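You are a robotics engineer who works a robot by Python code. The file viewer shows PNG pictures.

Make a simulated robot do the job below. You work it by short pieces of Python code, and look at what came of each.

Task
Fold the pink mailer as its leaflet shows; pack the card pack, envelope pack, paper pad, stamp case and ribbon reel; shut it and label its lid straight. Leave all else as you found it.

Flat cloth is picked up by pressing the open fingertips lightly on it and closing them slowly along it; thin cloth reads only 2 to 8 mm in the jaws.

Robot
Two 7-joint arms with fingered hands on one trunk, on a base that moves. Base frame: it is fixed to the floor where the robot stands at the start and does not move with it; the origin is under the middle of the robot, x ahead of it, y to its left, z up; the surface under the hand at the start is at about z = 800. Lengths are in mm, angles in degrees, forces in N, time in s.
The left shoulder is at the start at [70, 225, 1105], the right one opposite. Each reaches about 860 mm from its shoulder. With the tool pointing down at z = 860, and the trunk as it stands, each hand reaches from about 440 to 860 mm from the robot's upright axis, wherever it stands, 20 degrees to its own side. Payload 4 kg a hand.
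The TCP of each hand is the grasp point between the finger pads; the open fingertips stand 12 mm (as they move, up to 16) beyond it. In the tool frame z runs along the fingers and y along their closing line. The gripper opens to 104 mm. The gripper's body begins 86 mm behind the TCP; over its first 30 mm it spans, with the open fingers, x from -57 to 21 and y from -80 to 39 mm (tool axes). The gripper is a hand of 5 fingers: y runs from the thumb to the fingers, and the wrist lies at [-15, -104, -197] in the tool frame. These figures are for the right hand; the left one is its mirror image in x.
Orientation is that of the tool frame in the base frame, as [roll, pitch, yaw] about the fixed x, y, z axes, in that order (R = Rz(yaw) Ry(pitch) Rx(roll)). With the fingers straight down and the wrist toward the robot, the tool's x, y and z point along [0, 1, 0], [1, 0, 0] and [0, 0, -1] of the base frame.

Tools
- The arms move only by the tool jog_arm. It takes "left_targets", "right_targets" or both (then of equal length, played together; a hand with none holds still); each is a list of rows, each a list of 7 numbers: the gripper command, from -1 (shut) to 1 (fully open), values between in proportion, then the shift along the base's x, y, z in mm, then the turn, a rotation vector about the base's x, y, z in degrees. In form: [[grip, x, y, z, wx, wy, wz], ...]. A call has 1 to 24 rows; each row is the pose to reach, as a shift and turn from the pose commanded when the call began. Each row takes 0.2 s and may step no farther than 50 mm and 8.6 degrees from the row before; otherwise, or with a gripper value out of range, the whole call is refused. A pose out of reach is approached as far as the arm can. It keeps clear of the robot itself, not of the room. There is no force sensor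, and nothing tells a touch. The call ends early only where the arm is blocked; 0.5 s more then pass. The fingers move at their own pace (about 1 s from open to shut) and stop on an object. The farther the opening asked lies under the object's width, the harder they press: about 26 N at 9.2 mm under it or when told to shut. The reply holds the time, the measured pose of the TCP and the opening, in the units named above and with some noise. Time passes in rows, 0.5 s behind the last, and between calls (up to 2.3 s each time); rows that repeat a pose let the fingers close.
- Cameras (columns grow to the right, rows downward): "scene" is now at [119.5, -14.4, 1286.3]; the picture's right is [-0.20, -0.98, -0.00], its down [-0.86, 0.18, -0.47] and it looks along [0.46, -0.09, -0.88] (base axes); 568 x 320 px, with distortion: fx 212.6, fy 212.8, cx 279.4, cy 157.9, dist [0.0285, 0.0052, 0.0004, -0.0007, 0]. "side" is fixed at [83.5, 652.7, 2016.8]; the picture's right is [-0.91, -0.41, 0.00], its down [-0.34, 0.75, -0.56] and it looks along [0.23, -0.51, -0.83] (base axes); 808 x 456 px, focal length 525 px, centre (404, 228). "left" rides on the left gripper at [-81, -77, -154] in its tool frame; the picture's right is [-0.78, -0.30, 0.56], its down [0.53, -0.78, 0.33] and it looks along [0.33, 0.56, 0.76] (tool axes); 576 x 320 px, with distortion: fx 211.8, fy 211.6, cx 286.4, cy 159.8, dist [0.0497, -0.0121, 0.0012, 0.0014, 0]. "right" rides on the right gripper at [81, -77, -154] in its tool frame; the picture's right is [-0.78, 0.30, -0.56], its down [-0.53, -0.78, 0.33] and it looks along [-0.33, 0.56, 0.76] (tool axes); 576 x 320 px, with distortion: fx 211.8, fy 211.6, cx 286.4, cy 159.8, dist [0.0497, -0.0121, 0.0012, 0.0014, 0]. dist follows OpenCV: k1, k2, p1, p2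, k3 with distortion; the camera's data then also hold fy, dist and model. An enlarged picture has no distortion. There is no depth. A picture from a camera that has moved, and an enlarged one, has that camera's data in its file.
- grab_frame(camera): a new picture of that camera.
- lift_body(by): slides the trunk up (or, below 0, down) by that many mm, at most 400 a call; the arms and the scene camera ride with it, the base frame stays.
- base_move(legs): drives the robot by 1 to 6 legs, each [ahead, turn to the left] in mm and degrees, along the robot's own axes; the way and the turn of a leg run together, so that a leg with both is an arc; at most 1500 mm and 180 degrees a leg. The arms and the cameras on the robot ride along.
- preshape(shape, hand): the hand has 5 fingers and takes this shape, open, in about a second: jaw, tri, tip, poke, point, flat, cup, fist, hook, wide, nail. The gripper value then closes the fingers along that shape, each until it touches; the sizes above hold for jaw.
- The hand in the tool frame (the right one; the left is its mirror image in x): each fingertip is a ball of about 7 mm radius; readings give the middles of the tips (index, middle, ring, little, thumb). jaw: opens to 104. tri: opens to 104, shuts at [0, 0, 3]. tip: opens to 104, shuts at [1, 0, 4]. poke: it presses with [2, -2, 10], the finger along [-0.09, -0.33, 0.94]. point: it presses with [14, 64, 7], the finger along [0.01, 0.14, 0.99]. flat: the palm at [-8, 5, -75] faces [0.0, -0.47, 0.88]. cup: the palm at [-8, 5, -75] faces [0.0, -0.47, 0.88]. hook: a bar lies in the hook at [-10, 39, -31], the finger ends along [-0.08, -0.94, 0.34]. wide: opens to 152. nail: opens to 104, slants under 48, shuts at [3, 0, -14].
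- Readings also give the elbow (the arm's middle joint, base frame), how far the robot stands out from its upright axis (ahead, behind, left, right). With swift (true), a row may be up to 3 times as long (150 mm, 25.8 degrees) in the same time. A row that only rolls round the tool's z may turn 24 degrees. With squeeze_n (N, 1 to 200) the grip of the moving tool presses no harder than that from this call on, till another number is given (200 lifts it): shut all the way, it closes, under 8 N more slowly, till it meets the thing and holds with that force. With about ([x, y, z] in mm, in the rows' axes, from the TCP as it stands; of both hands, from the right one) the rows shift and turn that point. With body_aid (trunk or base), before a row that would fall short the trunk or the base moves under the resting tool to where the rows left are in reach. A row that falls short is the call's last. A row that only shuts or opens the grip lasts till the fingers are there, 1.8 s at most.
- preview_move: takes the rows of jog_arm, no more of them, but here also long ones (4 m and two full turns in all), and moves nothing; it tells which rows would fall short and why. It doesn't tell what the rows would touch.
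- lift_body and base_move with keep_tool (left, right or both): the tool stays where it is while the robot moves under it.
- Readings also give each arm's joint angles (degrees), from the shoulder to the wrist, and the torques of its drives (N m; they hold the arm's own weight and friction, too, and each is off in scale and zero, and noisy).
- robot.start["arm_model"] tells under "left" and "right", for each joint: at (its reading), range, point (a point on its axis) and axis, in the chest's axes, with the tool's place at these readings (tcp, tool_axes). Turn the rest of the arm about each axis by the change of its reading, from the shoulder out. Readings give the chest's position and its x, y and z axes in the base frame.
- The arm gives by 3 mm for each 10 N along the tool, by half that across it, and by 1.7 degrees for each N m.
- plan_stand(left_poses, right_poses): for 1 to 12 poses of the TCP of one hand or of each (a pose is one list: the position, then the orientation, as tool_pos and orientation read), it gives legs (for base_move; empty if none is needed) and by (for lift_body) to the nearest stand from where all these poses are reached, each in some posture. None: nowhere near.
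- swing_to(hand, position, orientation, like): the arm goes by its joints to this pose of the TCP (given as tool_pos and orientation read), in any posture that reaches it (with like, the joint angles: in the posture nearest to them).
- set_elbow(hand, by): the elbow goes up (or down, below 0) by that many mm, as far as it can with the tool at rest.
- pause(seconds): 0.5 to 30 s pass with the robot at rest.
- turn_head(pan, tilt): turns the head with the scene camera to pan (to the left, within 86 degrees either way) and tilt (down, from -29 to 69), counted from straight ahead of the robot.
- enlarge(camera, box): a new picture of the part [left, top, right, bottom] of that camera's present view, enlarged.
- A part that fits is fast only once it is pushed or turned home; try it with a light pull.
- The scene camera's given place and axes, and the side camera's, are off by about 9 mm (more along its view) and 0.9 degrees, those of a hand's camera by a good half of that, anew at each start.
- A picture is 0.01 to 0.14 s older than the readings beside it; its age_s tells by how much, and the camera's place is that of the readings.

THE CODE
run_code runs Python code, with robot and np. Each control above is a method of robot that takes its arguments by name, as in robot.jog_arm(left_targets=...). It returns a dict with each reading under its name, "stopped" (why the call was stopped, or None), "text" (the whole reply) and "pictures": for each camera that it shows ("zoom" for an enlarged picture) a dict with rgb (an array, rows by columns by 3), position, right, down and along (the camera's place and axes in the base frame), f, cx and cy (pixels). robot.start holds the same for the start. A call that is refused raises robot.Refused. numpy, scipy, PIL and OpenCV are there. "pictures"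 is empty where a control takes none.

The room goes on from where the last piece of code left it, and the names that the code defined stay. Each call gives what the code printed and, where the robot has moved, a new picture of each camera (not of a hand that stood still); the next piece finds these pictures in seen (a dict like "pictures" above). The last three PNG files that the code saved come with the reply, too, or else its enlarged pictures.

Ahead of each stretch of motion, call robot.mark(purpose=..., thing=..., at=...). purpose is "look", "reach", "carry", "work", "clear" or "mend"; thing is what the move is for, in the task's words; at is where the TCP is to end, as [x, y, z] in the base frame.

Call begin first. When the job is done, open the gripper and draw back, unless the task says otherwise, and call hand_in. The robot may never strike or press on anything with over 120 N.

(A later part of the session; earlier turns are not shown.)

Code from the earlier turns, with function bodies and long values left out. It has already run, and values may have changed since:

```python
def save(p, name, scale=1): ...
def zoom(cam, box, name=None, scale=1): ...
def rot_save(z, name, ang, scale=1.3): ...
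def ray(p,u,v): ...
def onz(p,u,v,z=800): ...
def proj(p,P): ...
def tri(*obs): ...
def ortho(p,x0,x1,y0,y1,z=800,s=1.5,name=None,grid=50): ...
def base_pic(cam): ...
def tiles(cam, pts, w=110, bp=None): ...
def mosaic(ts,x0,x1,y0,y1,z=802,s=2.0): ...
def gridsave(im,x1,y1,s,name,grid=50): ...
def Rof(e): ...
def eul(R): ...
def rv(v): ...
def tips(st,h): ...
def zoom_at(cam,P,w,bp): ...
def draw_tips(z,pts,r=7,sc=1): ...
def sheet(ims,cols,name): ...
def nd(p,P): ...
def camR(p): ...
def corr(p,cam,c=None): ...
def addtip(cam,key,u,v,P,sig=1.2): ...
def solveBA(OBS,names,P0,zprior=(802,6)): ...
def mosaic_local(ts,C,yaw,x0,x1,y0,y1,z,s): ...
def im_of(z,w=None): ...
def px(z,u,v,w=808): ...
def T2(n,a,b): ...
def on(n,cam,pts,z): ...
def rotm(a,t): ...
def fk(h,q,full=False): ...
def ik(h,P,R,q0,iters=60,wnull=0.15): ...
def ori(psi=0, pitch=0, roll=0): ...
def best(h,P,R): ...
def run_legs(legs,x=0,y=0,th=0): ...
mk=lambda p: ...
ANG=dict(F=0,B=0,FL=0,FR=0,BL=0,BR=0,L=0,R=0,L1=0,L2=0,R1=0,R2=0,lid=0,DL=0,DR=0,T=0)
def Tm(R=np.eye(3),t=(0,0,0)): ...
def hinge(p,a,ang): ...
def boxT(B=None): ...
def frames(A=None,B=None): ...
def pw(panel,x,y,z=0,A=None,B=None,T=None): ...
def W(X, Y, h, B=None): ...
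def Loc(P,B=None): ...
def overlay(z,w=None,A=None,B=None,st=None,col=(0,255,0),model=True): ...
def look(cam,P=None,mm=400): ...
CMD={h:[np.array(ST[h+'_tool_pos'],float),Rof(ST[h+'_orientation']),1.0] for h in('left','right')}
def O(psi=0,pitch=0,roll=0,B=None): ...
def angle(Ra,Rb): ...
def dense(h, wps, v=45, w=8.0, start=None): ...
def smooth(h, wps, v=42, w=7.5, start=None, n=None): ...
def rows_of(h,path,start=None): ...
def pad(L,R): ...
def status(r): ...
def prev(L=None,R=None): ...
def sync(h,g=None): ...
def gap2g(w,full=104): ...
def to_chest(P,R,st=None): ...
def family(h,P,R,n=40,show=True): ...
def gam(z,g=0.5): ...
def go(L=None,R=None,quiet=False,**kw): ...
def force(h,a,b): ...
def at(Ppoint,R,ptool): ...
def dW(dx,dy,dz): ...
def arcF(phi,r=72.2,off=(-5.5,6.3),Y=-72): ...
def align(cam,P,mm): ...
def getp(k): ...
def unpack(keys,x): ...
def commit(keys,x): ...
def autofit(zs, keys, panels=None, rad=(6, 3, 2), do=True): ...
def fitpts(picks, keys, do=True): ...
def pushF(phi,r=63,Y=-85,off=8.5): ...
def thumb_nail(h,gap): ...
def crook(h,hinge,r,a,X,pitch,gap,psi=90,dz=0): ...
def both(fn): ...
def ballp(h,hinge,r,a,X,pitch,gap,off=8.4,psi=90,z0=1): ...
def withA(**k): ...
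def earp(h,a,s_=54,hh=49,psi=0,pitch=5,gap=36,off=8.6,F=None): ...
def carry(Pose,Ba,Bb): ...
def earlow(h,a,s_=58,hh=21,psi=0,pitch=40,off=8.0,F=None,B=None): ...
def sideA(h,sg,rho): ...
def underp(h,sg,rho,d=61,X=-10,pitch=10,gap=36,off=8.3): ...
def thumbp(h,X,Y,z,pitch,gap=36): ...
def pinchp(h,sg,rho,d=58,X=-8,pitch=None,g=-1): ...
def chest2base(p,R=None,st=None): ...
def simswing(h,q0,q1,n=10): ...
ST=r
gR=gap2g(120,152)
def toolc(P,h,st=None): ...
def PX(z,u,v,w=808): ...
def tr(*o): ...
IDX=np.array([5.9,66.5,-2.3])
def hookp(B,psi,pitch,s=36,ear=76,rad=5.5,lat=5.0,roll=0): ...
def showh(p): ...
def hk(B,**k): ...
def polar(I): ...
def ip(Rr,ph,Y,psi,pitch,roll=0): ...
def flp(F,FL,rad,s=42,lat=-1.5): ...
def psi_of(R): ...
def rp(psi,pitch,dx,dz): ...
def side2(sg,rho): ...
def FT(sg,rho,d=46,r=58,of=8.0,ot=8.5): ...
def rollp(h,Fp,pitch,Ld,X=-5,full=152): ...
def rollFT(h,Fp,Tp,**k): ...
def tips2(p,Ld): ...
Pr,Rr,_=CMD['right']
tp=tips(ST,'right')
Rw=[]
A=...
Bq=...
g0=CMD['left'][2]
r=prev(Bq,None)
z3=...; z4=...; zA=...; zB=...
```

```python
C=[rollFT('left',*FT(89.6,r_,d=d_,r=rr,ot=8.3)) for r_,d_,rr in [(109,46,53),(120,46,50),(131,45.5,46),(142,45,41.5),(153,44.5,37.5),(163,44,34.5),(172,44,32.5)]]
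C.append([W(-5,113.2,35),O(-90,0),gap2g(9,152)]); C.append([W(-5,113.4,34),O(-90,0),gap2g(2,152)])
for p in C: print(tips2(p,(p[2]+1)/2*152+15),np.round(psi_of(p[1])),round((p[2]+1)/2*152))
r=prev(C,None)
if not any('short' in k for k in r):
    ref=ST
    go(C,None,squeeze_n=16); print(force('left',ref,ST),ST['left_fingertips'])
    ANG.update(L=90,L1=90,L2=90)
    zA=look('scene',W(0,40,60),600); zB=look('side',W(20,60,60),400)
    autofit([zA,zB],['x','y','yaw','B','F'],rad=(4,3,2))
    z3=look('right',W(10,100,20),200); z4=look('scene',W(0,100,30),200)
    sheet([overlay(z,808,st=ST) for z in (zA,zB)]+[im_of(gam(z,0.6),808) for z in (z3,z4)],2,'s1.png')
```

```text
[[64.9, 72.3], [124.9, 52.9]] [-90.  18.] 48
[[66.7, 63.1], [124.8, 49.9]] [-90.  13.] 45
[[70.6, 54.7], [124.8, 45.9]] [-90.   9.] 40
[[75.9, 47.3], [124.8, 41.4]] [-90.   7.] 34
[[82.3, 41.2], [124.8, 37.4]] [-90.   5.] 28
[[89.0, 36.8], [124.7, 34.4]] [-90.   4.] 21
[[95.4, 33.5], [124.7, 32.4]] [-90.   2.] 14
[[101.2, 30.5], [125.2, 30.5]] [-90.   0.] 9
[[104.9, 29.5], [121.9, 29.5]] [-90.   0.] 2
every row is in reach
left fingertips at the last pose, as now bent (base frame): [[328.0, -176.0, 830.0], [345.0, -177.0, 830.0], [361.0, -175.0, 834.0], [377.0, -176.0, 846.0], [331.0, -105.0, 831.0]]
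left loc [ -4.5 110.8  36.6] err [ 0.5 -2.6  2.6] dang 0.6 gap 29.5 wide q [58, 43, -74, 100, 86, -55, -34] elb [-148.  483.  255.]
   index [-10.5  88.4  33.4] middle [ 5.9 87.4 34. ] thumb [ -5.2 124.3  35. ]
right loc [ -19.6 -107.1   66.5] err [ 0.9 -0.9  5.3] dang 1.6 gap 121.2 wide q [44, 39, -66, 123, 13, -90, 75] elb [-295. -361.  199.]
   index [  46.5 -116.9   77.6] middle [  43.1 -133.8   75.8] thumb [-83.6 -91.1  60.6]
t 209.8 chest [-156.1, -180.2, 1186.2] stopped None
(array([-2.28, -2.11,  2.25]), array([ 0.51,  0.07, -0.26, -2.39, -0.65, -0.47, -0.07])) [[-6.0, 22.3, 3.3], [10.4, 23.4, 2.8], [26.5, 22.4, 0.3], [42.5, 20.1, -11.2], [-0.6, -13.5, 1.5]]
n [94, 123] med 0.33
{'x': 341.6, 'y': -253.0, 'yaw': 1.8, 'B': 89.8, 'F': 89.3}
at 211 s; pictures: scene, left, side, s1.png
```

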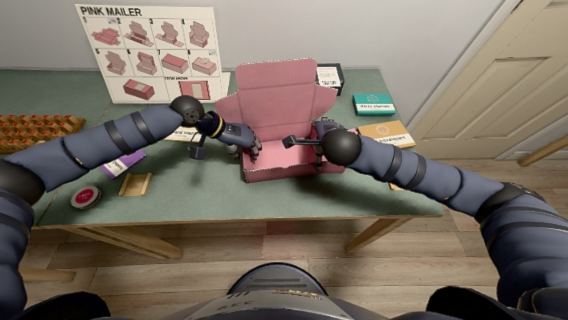

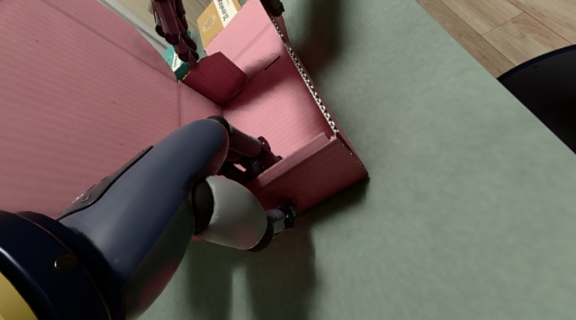

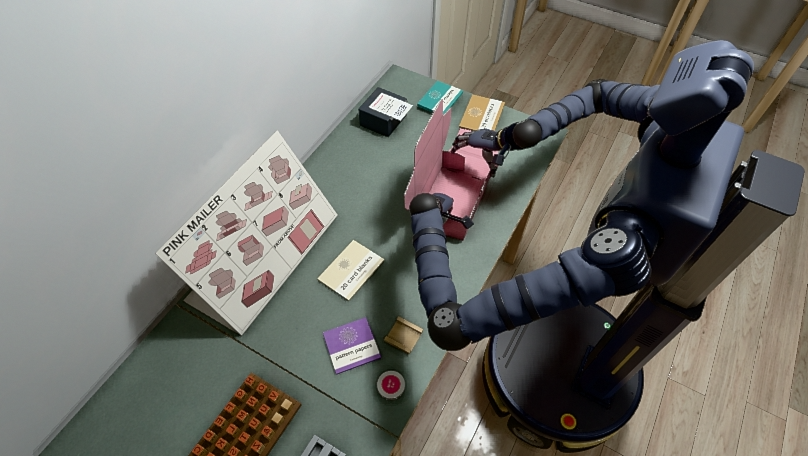

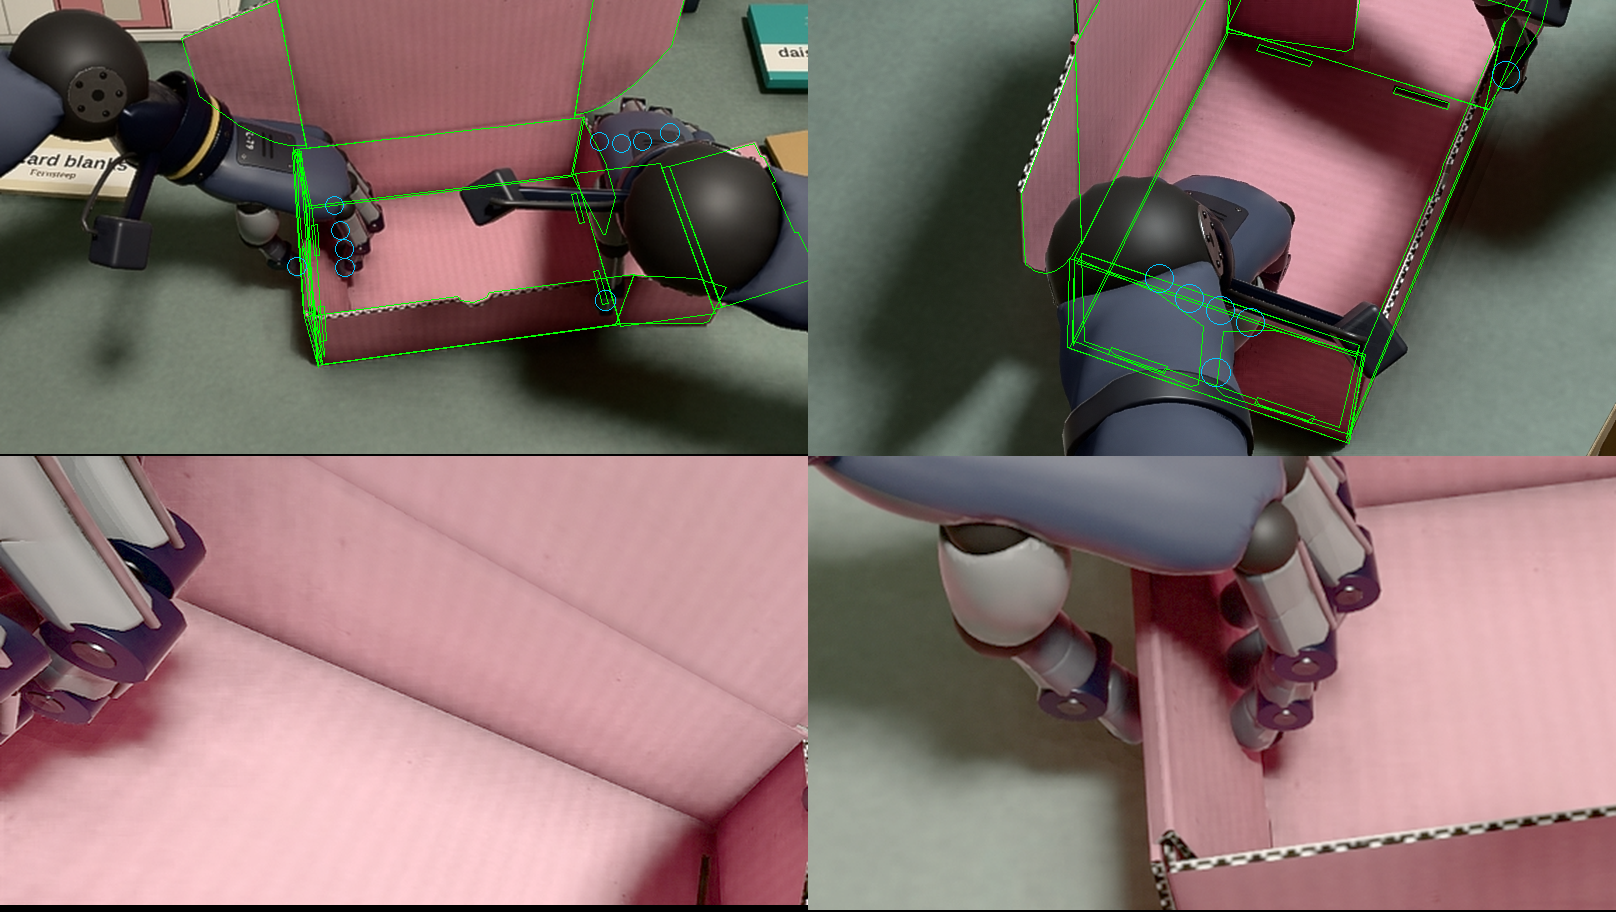

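```python
ANG.update(L=90,L1=82,L2=81)
za=look('scene',W(-10,95,5),90); zb=look('scene',W(-72,110,70),80); zc=look('left',W(-70,108,70),80); zd=look('side',W(-50,100,50),130)
sheet([overlay(gam(z,0.6),808) for z in (za,zb,zc,zd)],2,'s1.png')
sheet([im_of(gam(z,0.6),808) for z in (za,zb,zc,zd)],2,'s2.png')
print(ST['text'])
```

```text
time_s: 209.8
left_tool_pos: [333.2, -143.5, 837.1]
left_orientation: [179.6, -0.4, 2.1]
left_finger_gap: 29.5
left_shape: wide
left_fingertips: [[-6.0, 22.3, 3.3], [10.4, 23.4, 2.8], [26.5, 22.4, 0.3], [42.5, 20.1, -11.2], [-0.6, -13.5, 1.5]]
left_joint angles: [57.5, 43.3, -74.0, 100.5, 85.8, -54.6, -34.3]
left_joint torques: [12.34, 4.49, 5.31, 0.41, -0.31, -0.19, 0.01]
left_elbow: [177.1, 223.5, 1055.4]
right_tool_pos: [325.6, -361.8, 867.0]
right_orientation: [172.4, -0.2, 78.3]
right_finger_gap: 121.2
right_shape: wide
right_fingertips: [[6.2, 67.4, -2.2], [-11.1, 67.9, -0.4], [-26.5, 68.4, -4.9], [-42.9, 64.1, -24.7], [0.4, -66.1, -2.9]]
right_joint angles: [44.3, 39.3, -66.5, 122.9, 13.3, -89.7, 74.6]
right_joint torques: [8.07, 2.6, 2.41, 1.75, 0.69, -0.25, -0.14]
right_elbow: [58.8, -625.3, 999.5]
left joints allow a turn about the tool's z of: [150.0, -120.0]
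trunk travel left (down, up): [-682.0, 258.0]
robot x, y, heading: [-156.4, -181.3, -6.2]
stands out: [576.0, 270.0, 511.0, 494.0]
chest position: [-156.1, -180.2, 1186.2]
chest axes: [[0.9942, -0.1076, 0.0014], [0.1076, 0.9942, 0.0005], [-0.0014, -0.0004, 1.0]]
head pan, tilt: [-0.1, 57.0]
at 211 s; pictures: s1.png, s2.png
```

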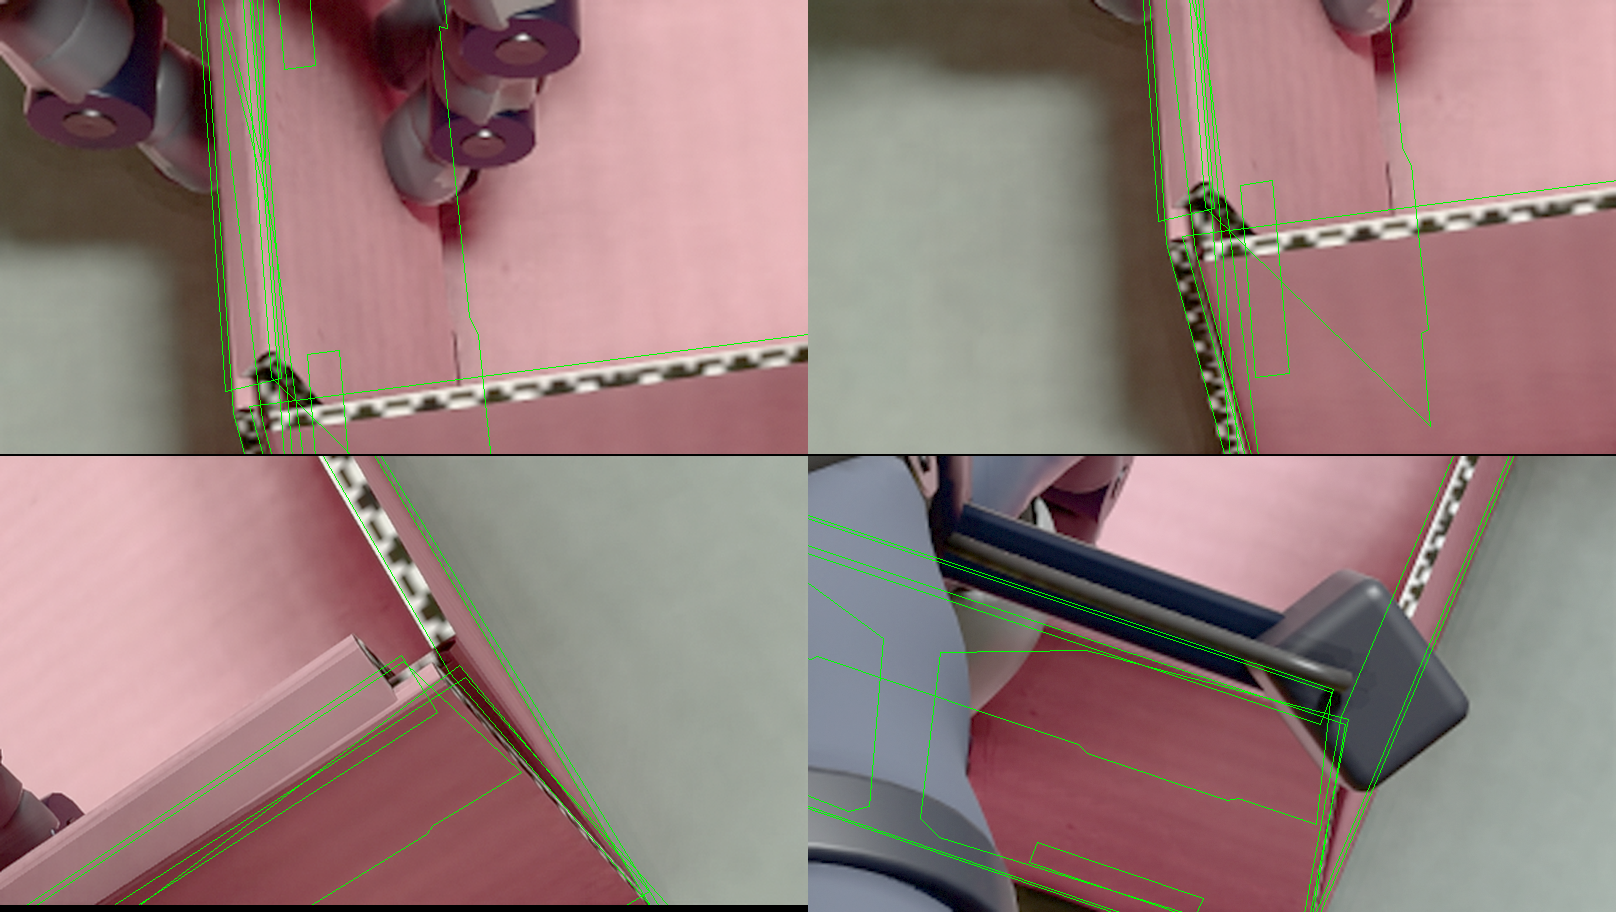

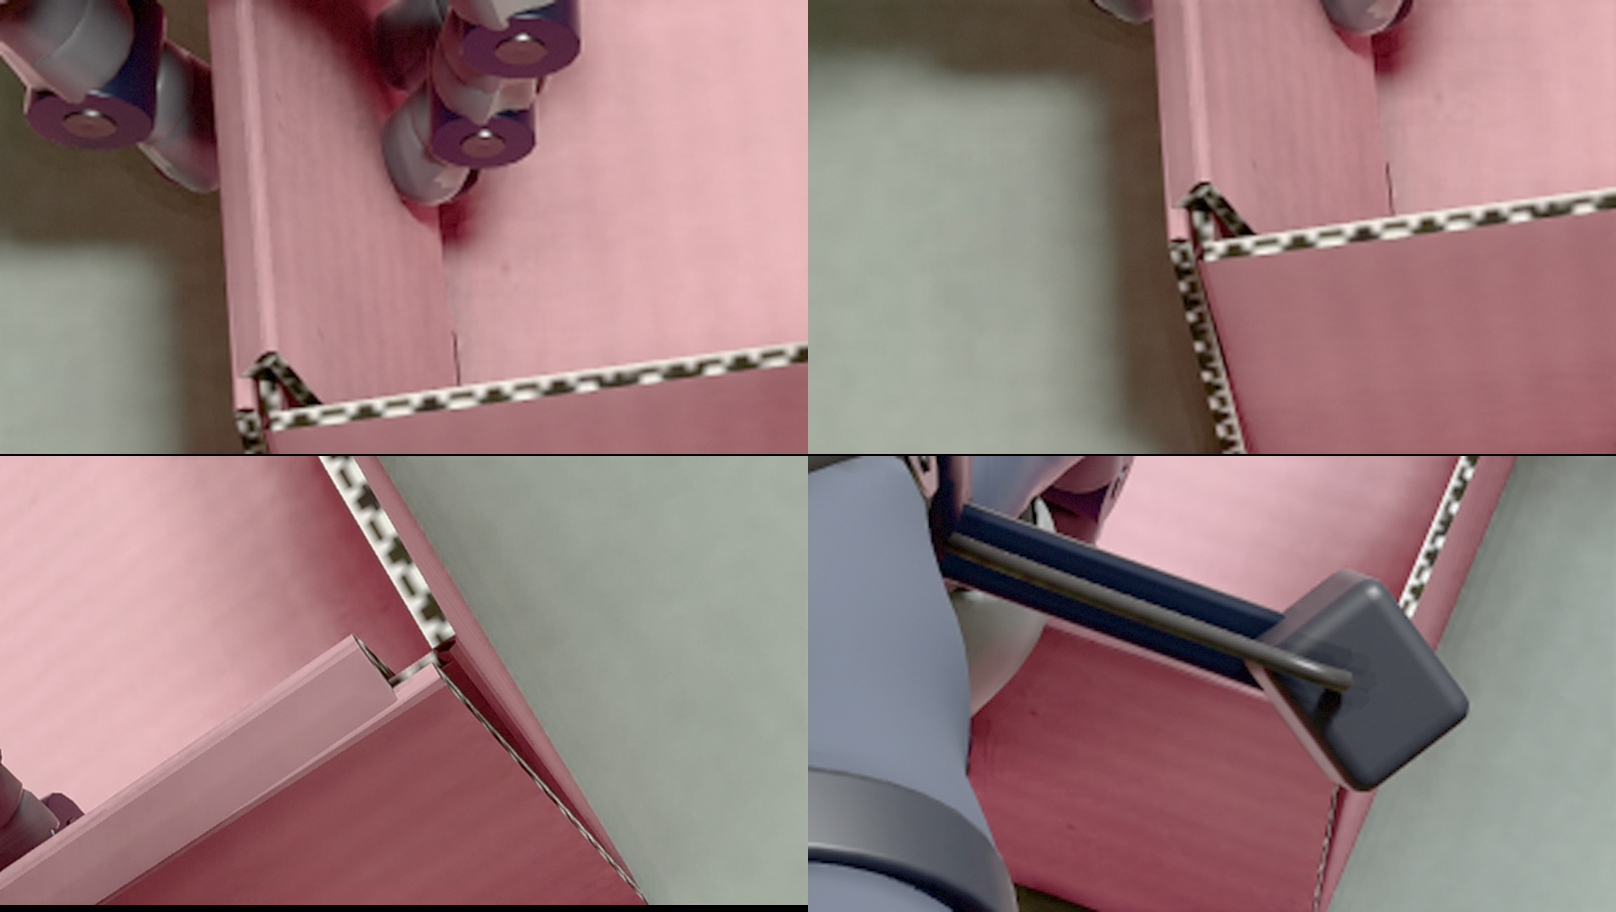

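```python
C=[[W(-5,113.4,33),O(-90,0),-1.0],[W(-5,113.6,32),O(-90,0),-1.0]]
go(C,None,squeeze_n=200); print(ST['left_fingertips'])
za=look('scene',W(-10,95,5),90); zb=look('scene',W(0,60,40),400); zc=look('left',W(-70,108,70),80); zd=look('side',W(-20,60,50),330)
sheet([im_of(gam(z,0.6),808) for z in (za,zb,zc,zd)],2,'s2.png')
```

```text
left loc [ -3.9 112.9  34.4] err [ 1.1 -0.7  2.4] dang 0.4 gap 17.5 wide q [57, 44, -74, 100, 86, -55, -35] elb [-151.  484.  252.]
   index [-11.1  96.6  30.4] middle [ 6.7 96.2 30.6] thumb [ -5.6 120.7  34.5]
right loc [ -19.5 -107.7   66.6] err [ 0.9 -0.4  5.4] dang 1.6 gap 120.3 wide q [44, 39, -66, 123, 13, -90, 75] elb [-295. -363.  199.]
   index [  46.6 -117.3   77.7] middle [  43.3 -134.3   75.9] thumb [-83.5 -91.9  60.7]
t 211.9 chest [-156.7, -179.4, 1186.4] stopped None
[[-7.3, 16.3, 4.0], [10.5, 16.7, 3.9], [27.6, 16.2, -0.1], [42.9, 15.5, -12.0], [-1.7, -7.8, -0.1]]
at 212 s; pictures: scene, left, side, s2.png
```

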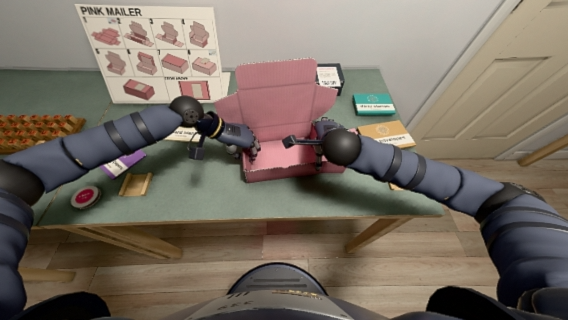

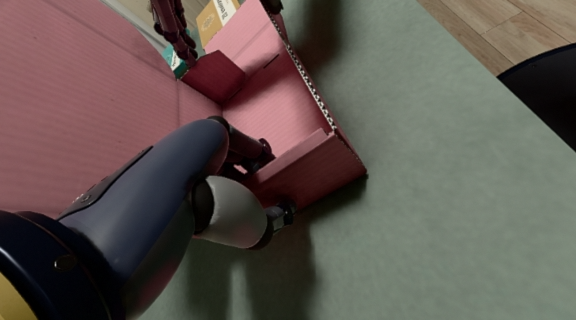

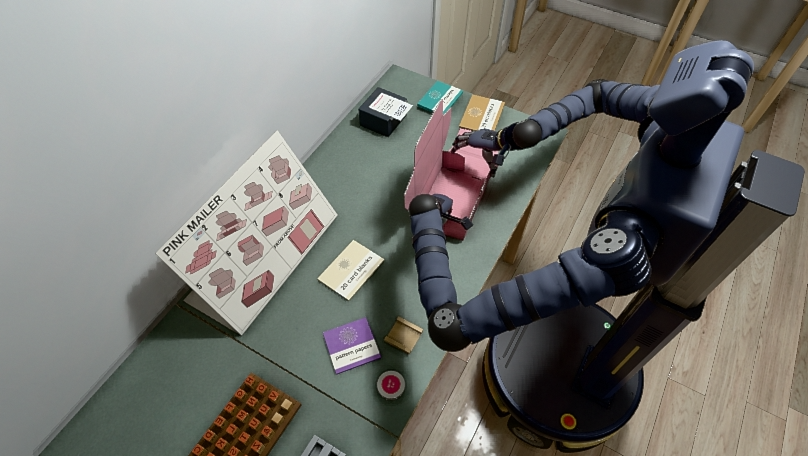

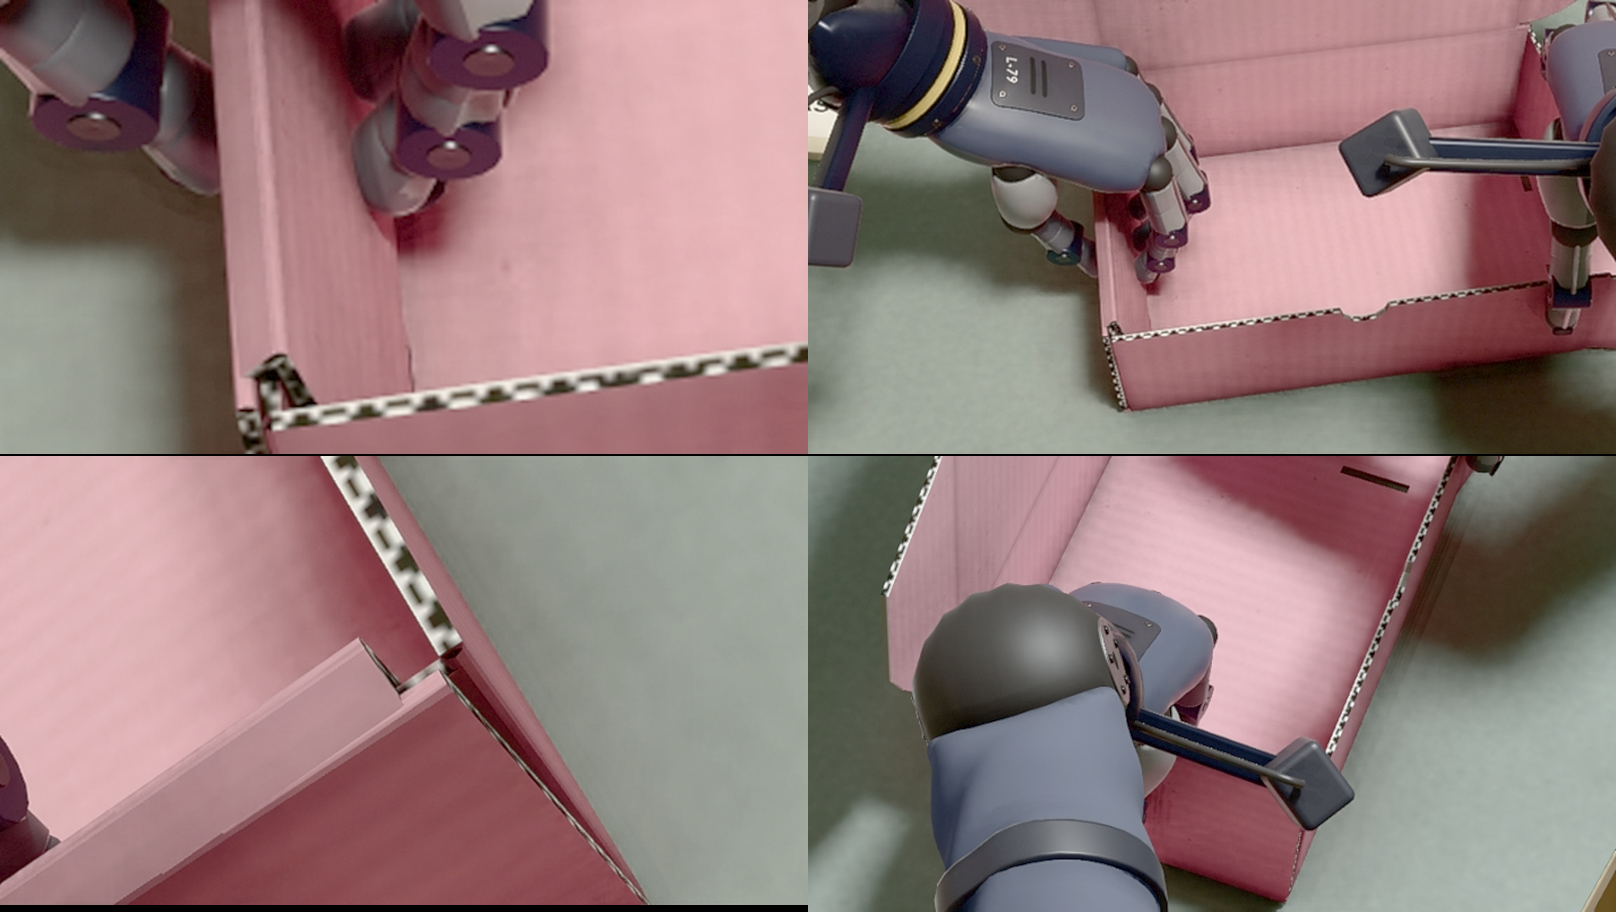

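```python
C=[[W(-5,113.0,29),O(-90,-5),-1.0],[W(-5,112.6,26),O(-90,-10),-1.0]]
r=prev(C,None)
ref=ST
go(C,None); print(ST['left_fingertips'],force('left',ref,ST))
za=look('scene',W(-10,95,5),90); zb=look('scene',W(0,60,40),400); zc=look('left',W(-70,108,70),80); zd=look('side',W(-20,60,50),330)
sheet([im_of(gam(z,0.6),808) for z in (za,zb,zc,zd)],2,'s2.png')
```

```text
every row is in reach
left fingertips at the last pose, as now bent (base frame): [[326.0, -156.0, 820.0], [344.0, -155.0, 820.0], [360.0, -157.0, 824.0], [376.0, -155.0, 836.0], [332.0, -133.0, 828.0]]
left loc [ -3.9 114.8  30.3] err [1.1 2.2 4.3] dang 0.4 gap 15.4 wide q [62, 39, -78, 99, 80, -63, -27] elb [-133.  459.  260.]
   index [-10.7 102.7  25.1] middle [  7.2 102.4  26.5] thumb [ -5.6 122.5  31.7]
right loc [ -20.3 -107.3   66. ] err [0.1 0.  4.8] dang 1.4 gap 120.9 wide q [44, 39, -66, 123, 14, -90, 74] elb [-295. -363.  199.]
   index [  46.5 -117.5   77.8] middle [  41.2 -133.5   74.3] thumb [-84.  -92.   59.9]
t 212.9 chest [-157.7, -180.7, 1186.4] stopped None
[[-6.8, 12.8, 3.1], [11.1, 12.9, 1.7], [26.2, 14.7, -1.0], [42.2, 11.7, -12.4], [-1.7, -7.8, -0.1]] (array([-3.37,  4.64,  7.25]), array([-1.  , -2.41, -1.13, -1.72, -0.46,  0.69, -0.2 ]))
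at 213 s; pictures: scene, left, side, s2.png
```

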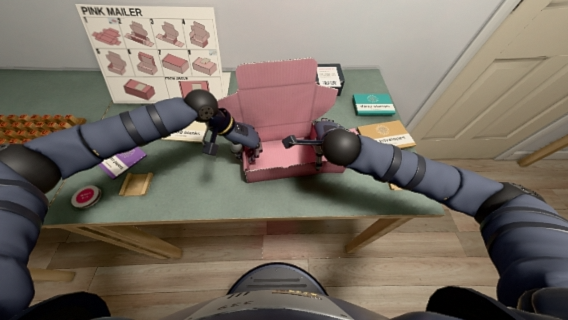

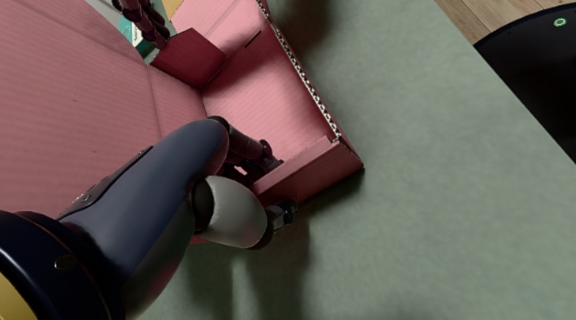

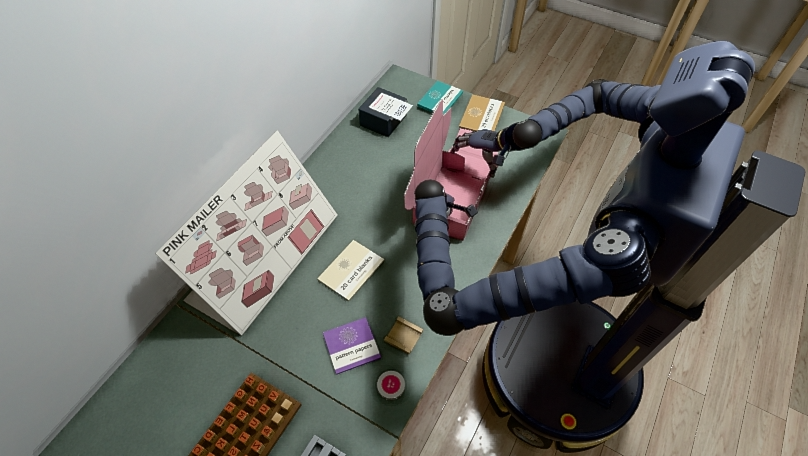

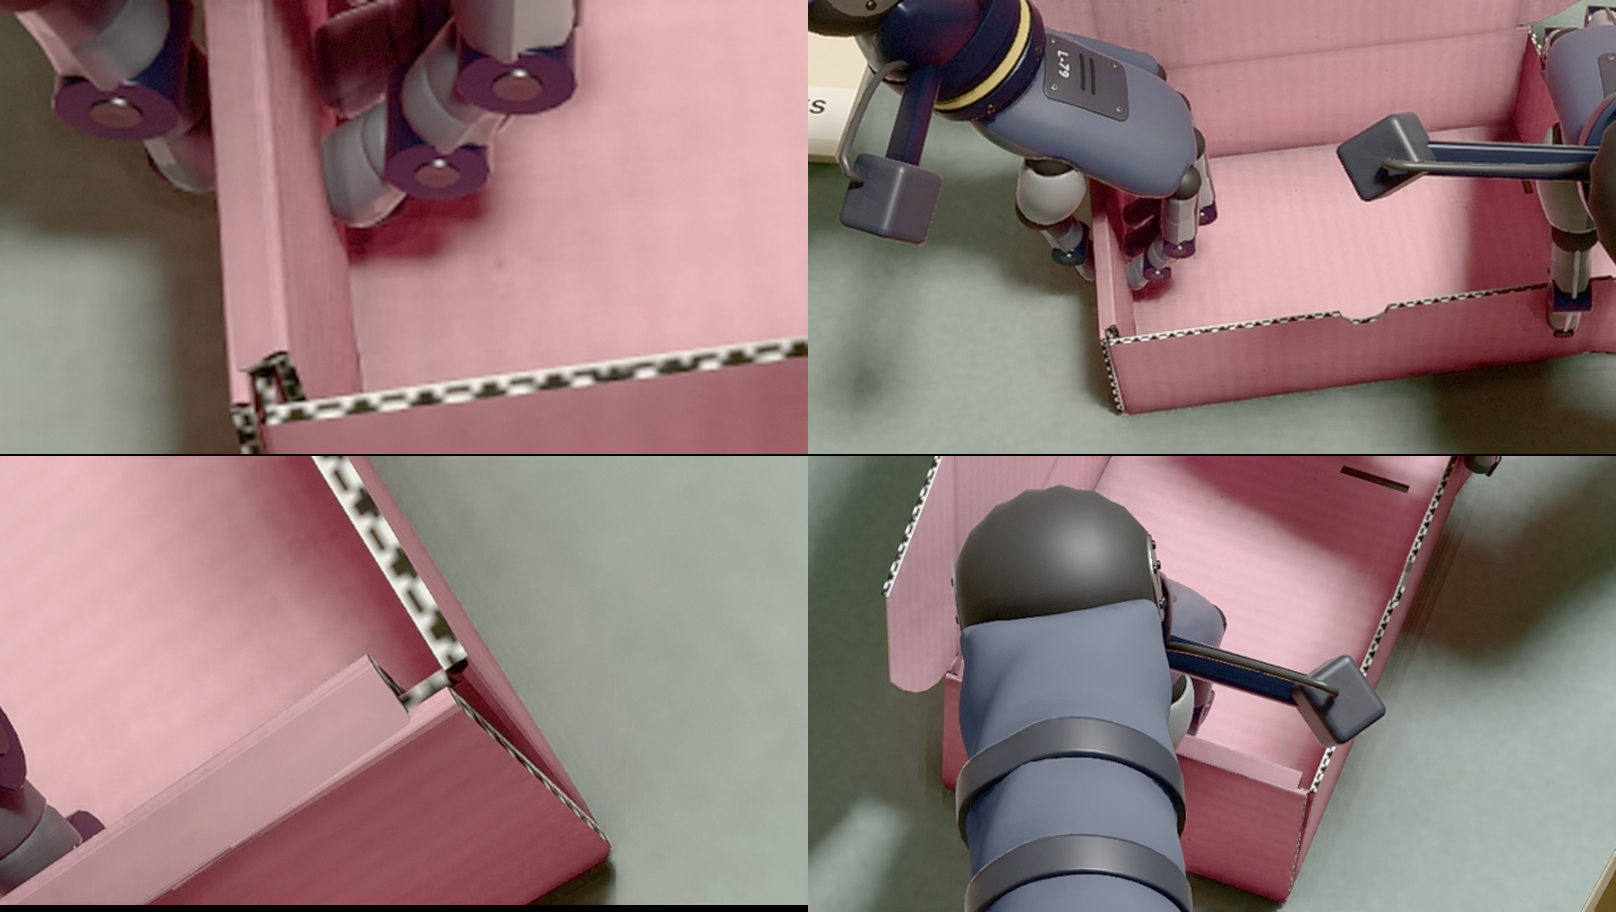

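```python
C=[[W(-5,113.0,23),O(-90,-13),-1.0],[W(-5,113.4,21),O(-90,-15),-1.0]]
r=prev(C,None)
go(C,None); print(ST['left_fingertips'],force('left',ref,ST))
za=look('scene',W(-10,95,5),90); zb=look('scene',W(0,60,40),400); zc=look('left',W(-70,108,70),80); zd=look('scene',W(45,100,10),90)
sheet([im_of(gam(z,0.6),808) for z in (za,zb,zc,zd)],2,'s2.png')
```

```text
every row is in reach
left fingertips at the last pose, as now bent (base frame): [[326.0, -152.0, 815.0], [344.0, -151.0, 816.0], [360.0, -154.0, 818.0], [375.0, -153.0, 830.0], [332.0, -132.0, 823.0]]
left loc [ -3.3 113.2  28.9] err [ 1.7 -0.2  7.9] dang 0.6 gap 14.2 wide q [64, 36, -80, 98, 77, -67, -23] elb [-117.  444.  266.]
   index [ -9.  103.2  23.9] middle [  8.  102.8  24.1] thumb [ -4.3 120.2  29.9]
right loc [ -21.8 -107.4   64.8] err [-1.4 -0.1  3.6] dang 1.3 gap 120.3 wide q [44, 39, -66, 123, 14, -90, 74] elb [-294. -361.  198.]
   index [  45.9 -118.3   77.5] middle [  37.6 -132.4   71.4] thumb [-84.5 -92.2  57.9]
t 213.9 chest [-158.2, -181.1, 1186.5] stopped None
[[-5.8, 10.9, 2.3], [11.2, 11.4, 2.0], [27.3, 14.1, -1.4], [42.2, 11.7, -12.4], [-1.0, -7.1, 0.8]] (array([-2.38,  3.22, 13.71]), array([-3.8 , -1.35, -4.06, -1.77, -0.71,  0.19, -0.2 ]))
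at 214 s; pictures: scene, left, side, s2.png
```

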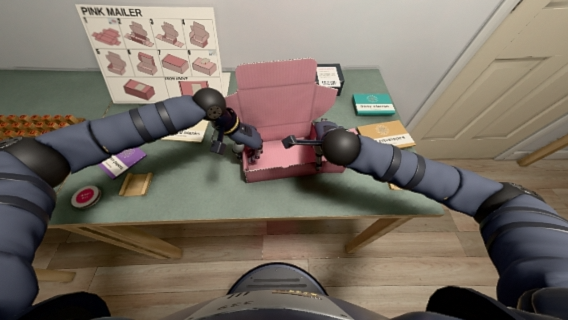

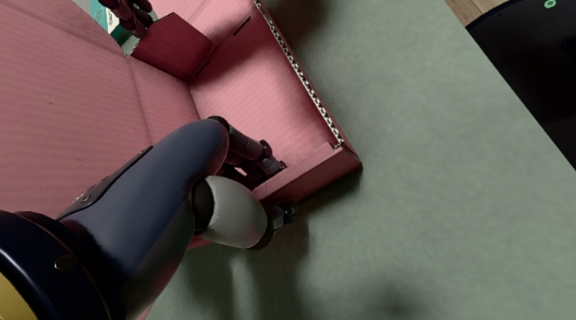

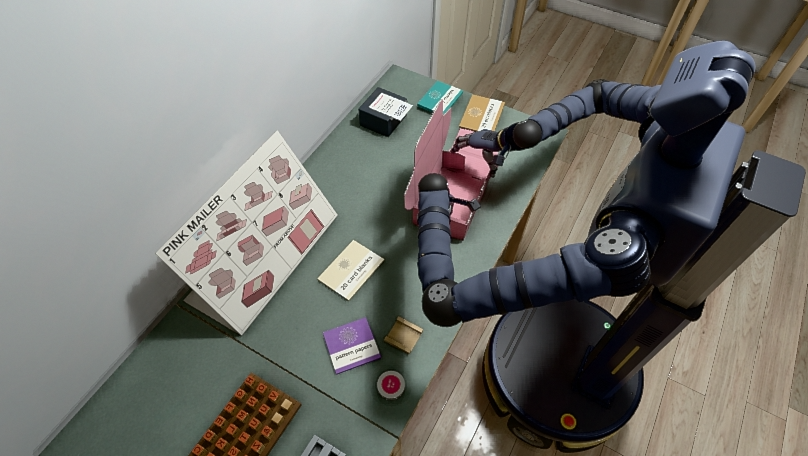

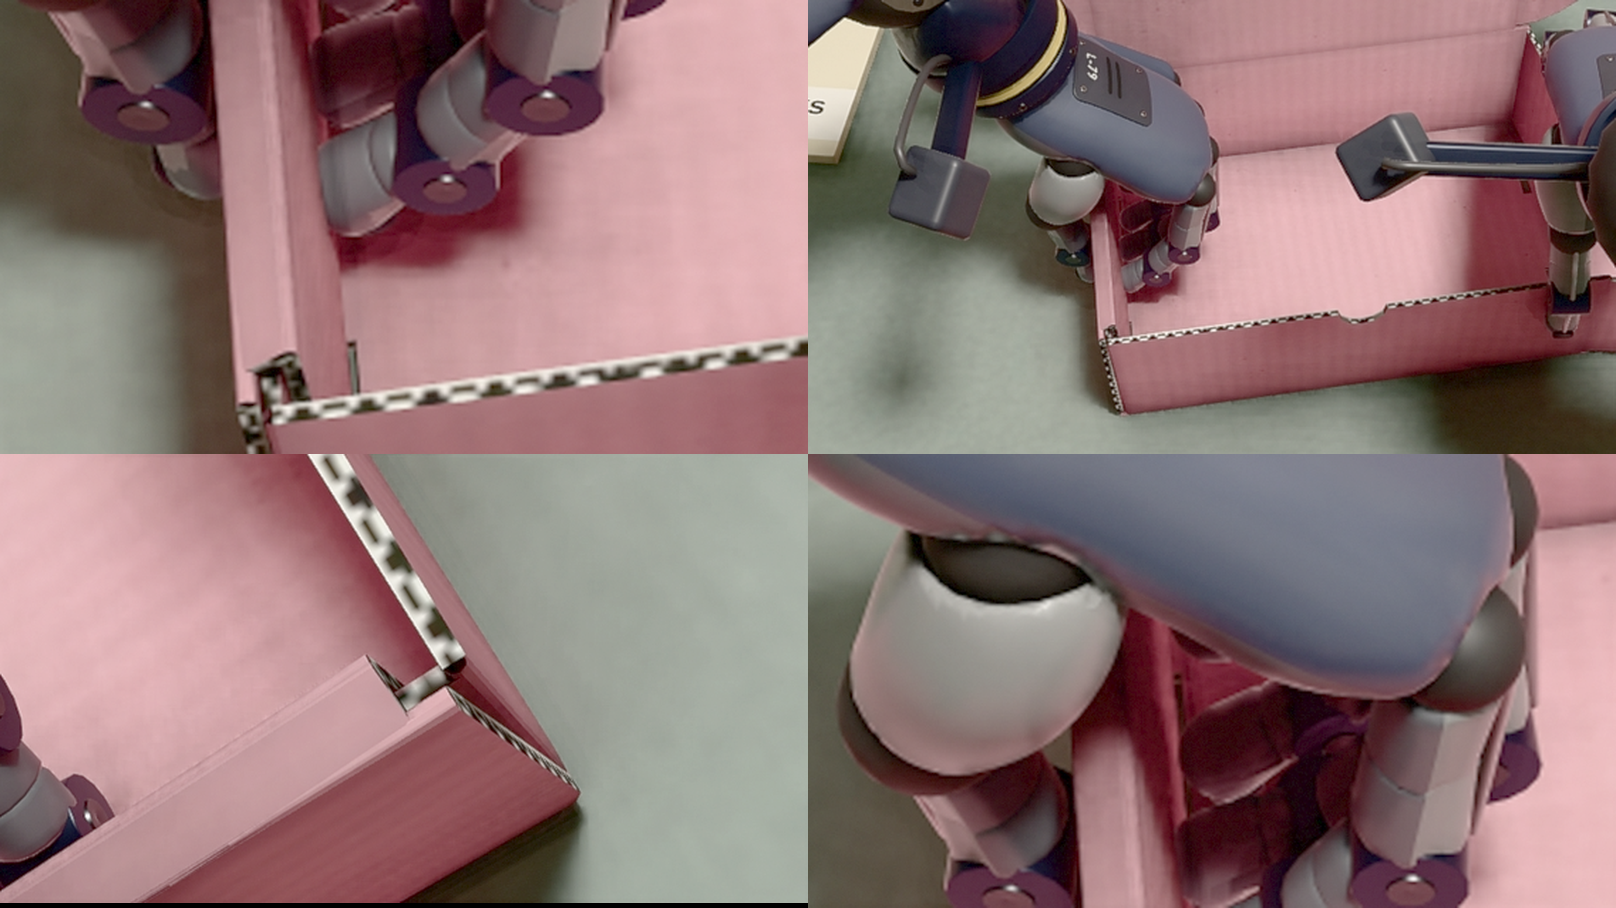

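```python
def thumbpose(h,Pt,psi,pitch,w,full=152):
    R=O(psi,pitch); zt=np.interp(w,[0,30,60,90,104,120,152],[3,2.5,2.5,2.6,2,-2.6,-15])
    return [at(Pt,R,np.array([0,-(w/2+7.6),zt])),R,gap2g(w,full)]
def frp(a,psi,r=50,z=55,off=8.4,pitch=22,w=75):
    d=np.array([np.sin(np.radians(a)),-np.cos(np.radians(a))]); n=np.array([-np.cos(np.radians(a)),-np.sin(np.radians(a))])
    p=np.array([-74.3,-113])+r*d+off*n
    return thumbpose('right',W(p[0],p[1],z),psi,pitch,w)
Pl,Rl,_=CMD['left']
g22=gap2g(24,152)
L=[[Pl+dW(0,0,3),Rl,gap2g(14,152)],[W(-5,113,30),O(-90,-11),g22],[W(-5,113,35),O(-90,-6),g22]]
Pr,Rr,_=CMD['right']
w0=thumbpose('right',W(-88,-94,61),-12,13,120)
wps=[tuple(thumbpose('right',W(-96,-125,59),12,20,98)),tuple(frp(-9,45,off=15))]
Rw=[[Pr,Rr,gR]]*2+dense('right',[tuple(w0)])+smooth('right',wps,start=w0,w=8)
for p in Rw:
    w_=(p[2]+1)*76; print(np.round(Loc(p[0]+p[1]@np.array([0,-(w_/2+7.6),1]))),np.round(Loc(p[0]+p[1]@np.array([-11,(w_/2+7.6),3]))))
push=[frp(a,np.interp(a,[-9,132],[45,92])) for a in (-9,15,40,65,90,112,132)]
r=prev(L,Rw+push)
if not any('short' in k for k in r):
    robot.mark(purpose='reach',thing='pink mailer front-right ear',at=Rw[-1][0].tolist())
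    go(L,Rw)
    ANG.update(L=90,L1=85,L2=95,F=87,B=87,BR=69,FL=89,BL=89)
    zA=look('scene',W(0,0,50),600); zB=look('side',W(20,-30,50),560)
    autofit([zA,zB],['x','y','yaw','B','F','lid'],rad=(6,4,3,2))
    za=look('scene',W(-10,100,20),130); zb=look('right',W(-60,-150,30),200)
    sheet([overlay(z,808,st=ST) for z in (zA,zB)]+[im_of(gam(za,0.6),808),overlay(gam(zb,0.7),808,st=ST)],2,'s1.png')
```

```text
[-86. -92.  53.] [  43. -134.   65.]
[-86. -92.  53.] [  43. -134.   65.]
[-87. -94.  57.] [  40. -132.   86.]
[ -91. -104.   59.] [  32. -126.   91.]
[ -94. -113.   60.] [  24. -120.   94.]
[ -96. -121.   60.] [  15. -115.   96.]
[ -97. -130.   60.] [   6. -112.   97.]
[ -98. -138.   60.] [  -3. -109.   96.]
[ -99. -146.   60.] [ -12. -108.   94.]
[ -98. -153.   59.] [ -21. -107.   92.]
[ -97. -160.   56.] [ -30. -109.   88.]
every row is in reach
left fingertips at the last pose, as now bent (base frame): [[327.0, -151.0, 832.0], [344.0, -152.0, 833.0], [360.0, -153.0, 835.0], [375.0, -152.0, 846.0], [332.0, -132.0, 835.0]]
right fingertips at the last pose, as now bent (base frame): [[301.0, -236.0, 904.0], [317.0, -239.0, 898.0], [333.0, -240.0, 899.0], [350.0, -249.0, 915.0], [314.0, -360.0, 852.0]]
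left loc [ -5.  113.7  35.5] err [0.  0.7 0.5] dang 0.1 gap 22.7 wide q [61, 41, -77, 100, 82, -60, -29] elb [-135.  467.  264.]
   index [-10.9  95.1  29.4] middle [ 5.4 93.9 29. ] thumb [ -5.  132.3  34.4]
right loc [ -68.3 -131.5   74.2] err [-0.2 -0.3 -0.1] dang 0.3 gap 74.6 wide q [68, 71, -100, 122, 53, -10, 15] elb [-381. -461.  334.]
   index [-42.4 -96.9  87.3] middle [ -30.3 -108.5   88.1] thumb [ -96.7 -160.5   53.6]
t 217.3 chest [-153.9, -180.0, 1185.7] stopped None
n [86, 153] med 0.28
{'x': 344.1, 'y': -250.5, 'yaw': 3.3, 'B': 89.8, 'F': 86.9, 'lid': 0.0}
at 217 s; pictures: scene, right, left, side, s1.png
```

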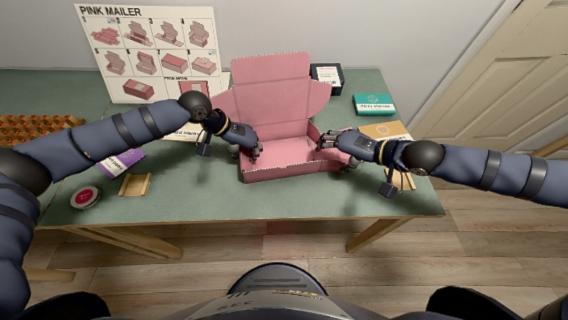

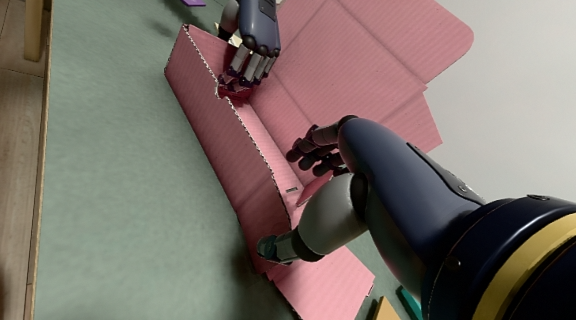

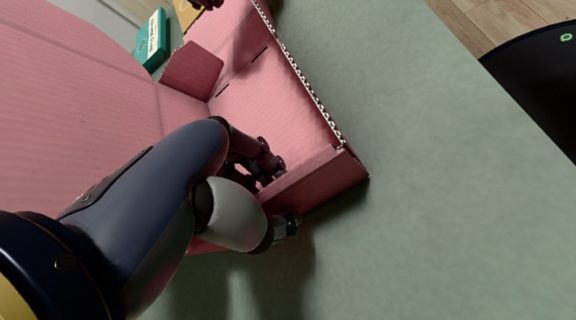

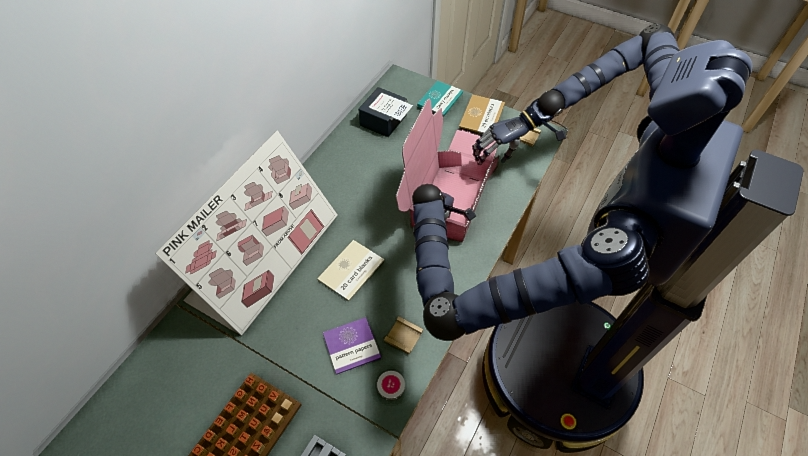

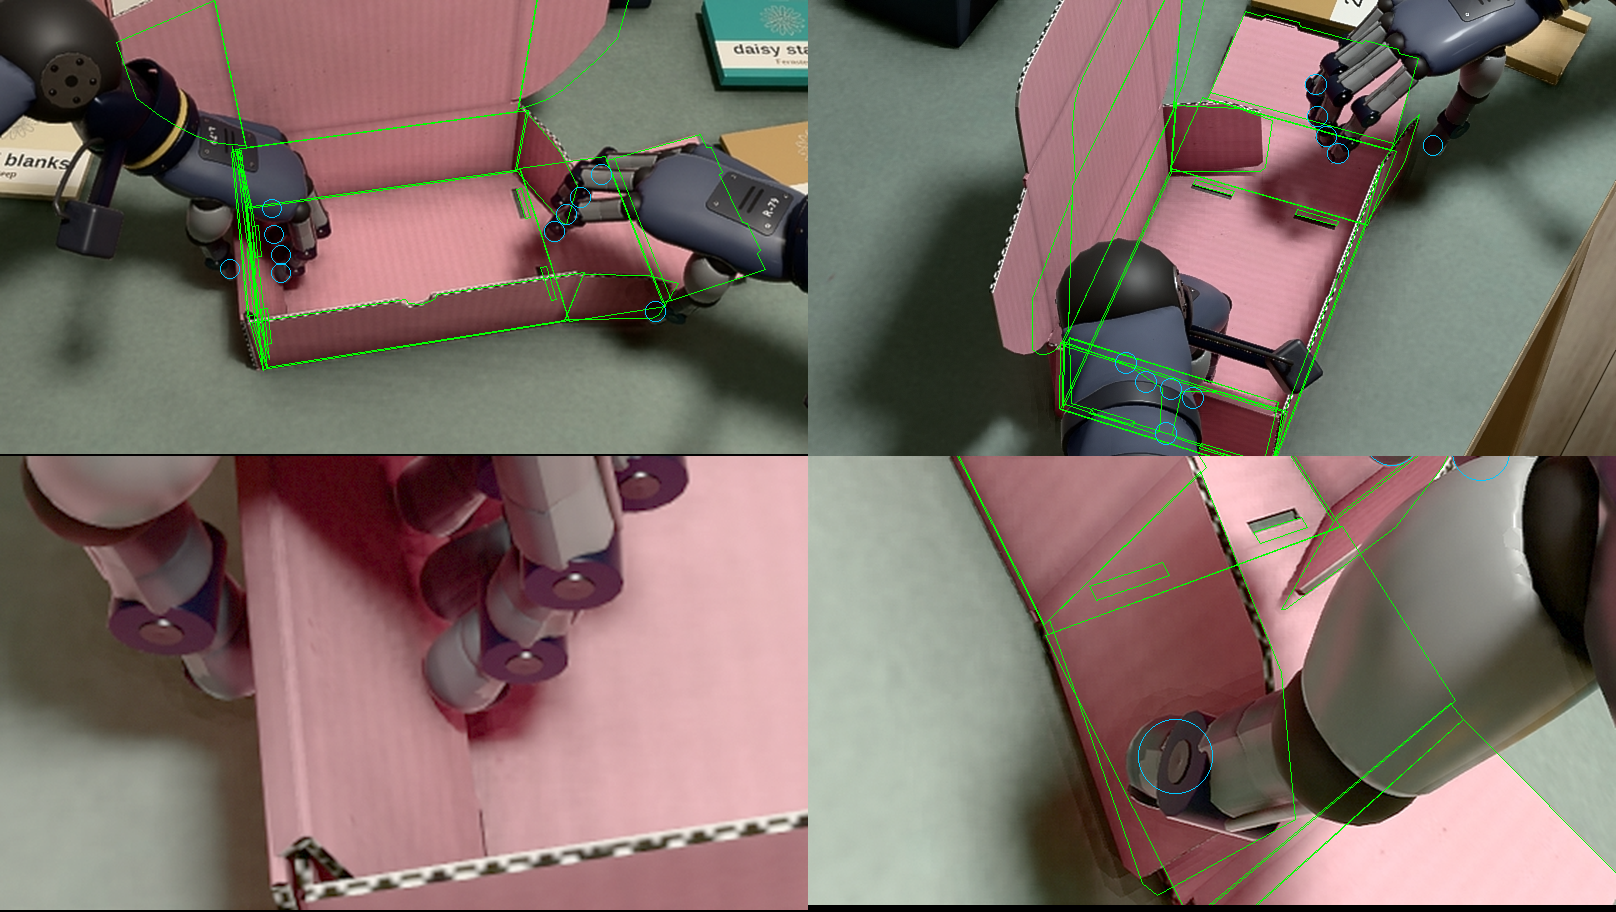

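```python
ANG.update(B=84,lid=-2,L=87,L1=50,L2=113)
autofit([zA,zB],['x','y','yaw','B','F','lid','L'],rad=(8,6,4,3,2))
za=look('right',W(20,95,15),150); zb=look('scene',W(-72,112,72),45); zc=look('left',W(-70,112,72),50); zd=look('right',W(-65,110,70),70)
sheet([im_of(gam(z,0.55),808) for z in (za,zb,zc,zd)],2,'s2.png')
ze=look('scene',W(60,-200,5),120); zf=look('side',W(0,-265,20),170); zg=look('side',W(60,112,70),90); zh=look('right',W(0,-260,15),170)
sheet([im_of(gam(z,0.7),808) for z in (ze,zf,zg,zh)],2,'s1.png')
```

```text
n [91, 162] med 0.22
{'x': 343.8, 'y': -245.7, 'yaw': 3.2, 'B': 83.6, 'F': 89.5, 'lid': -1.5, 'L': 86.9}
at 217 s; pictures: s2.png, s1.png
```

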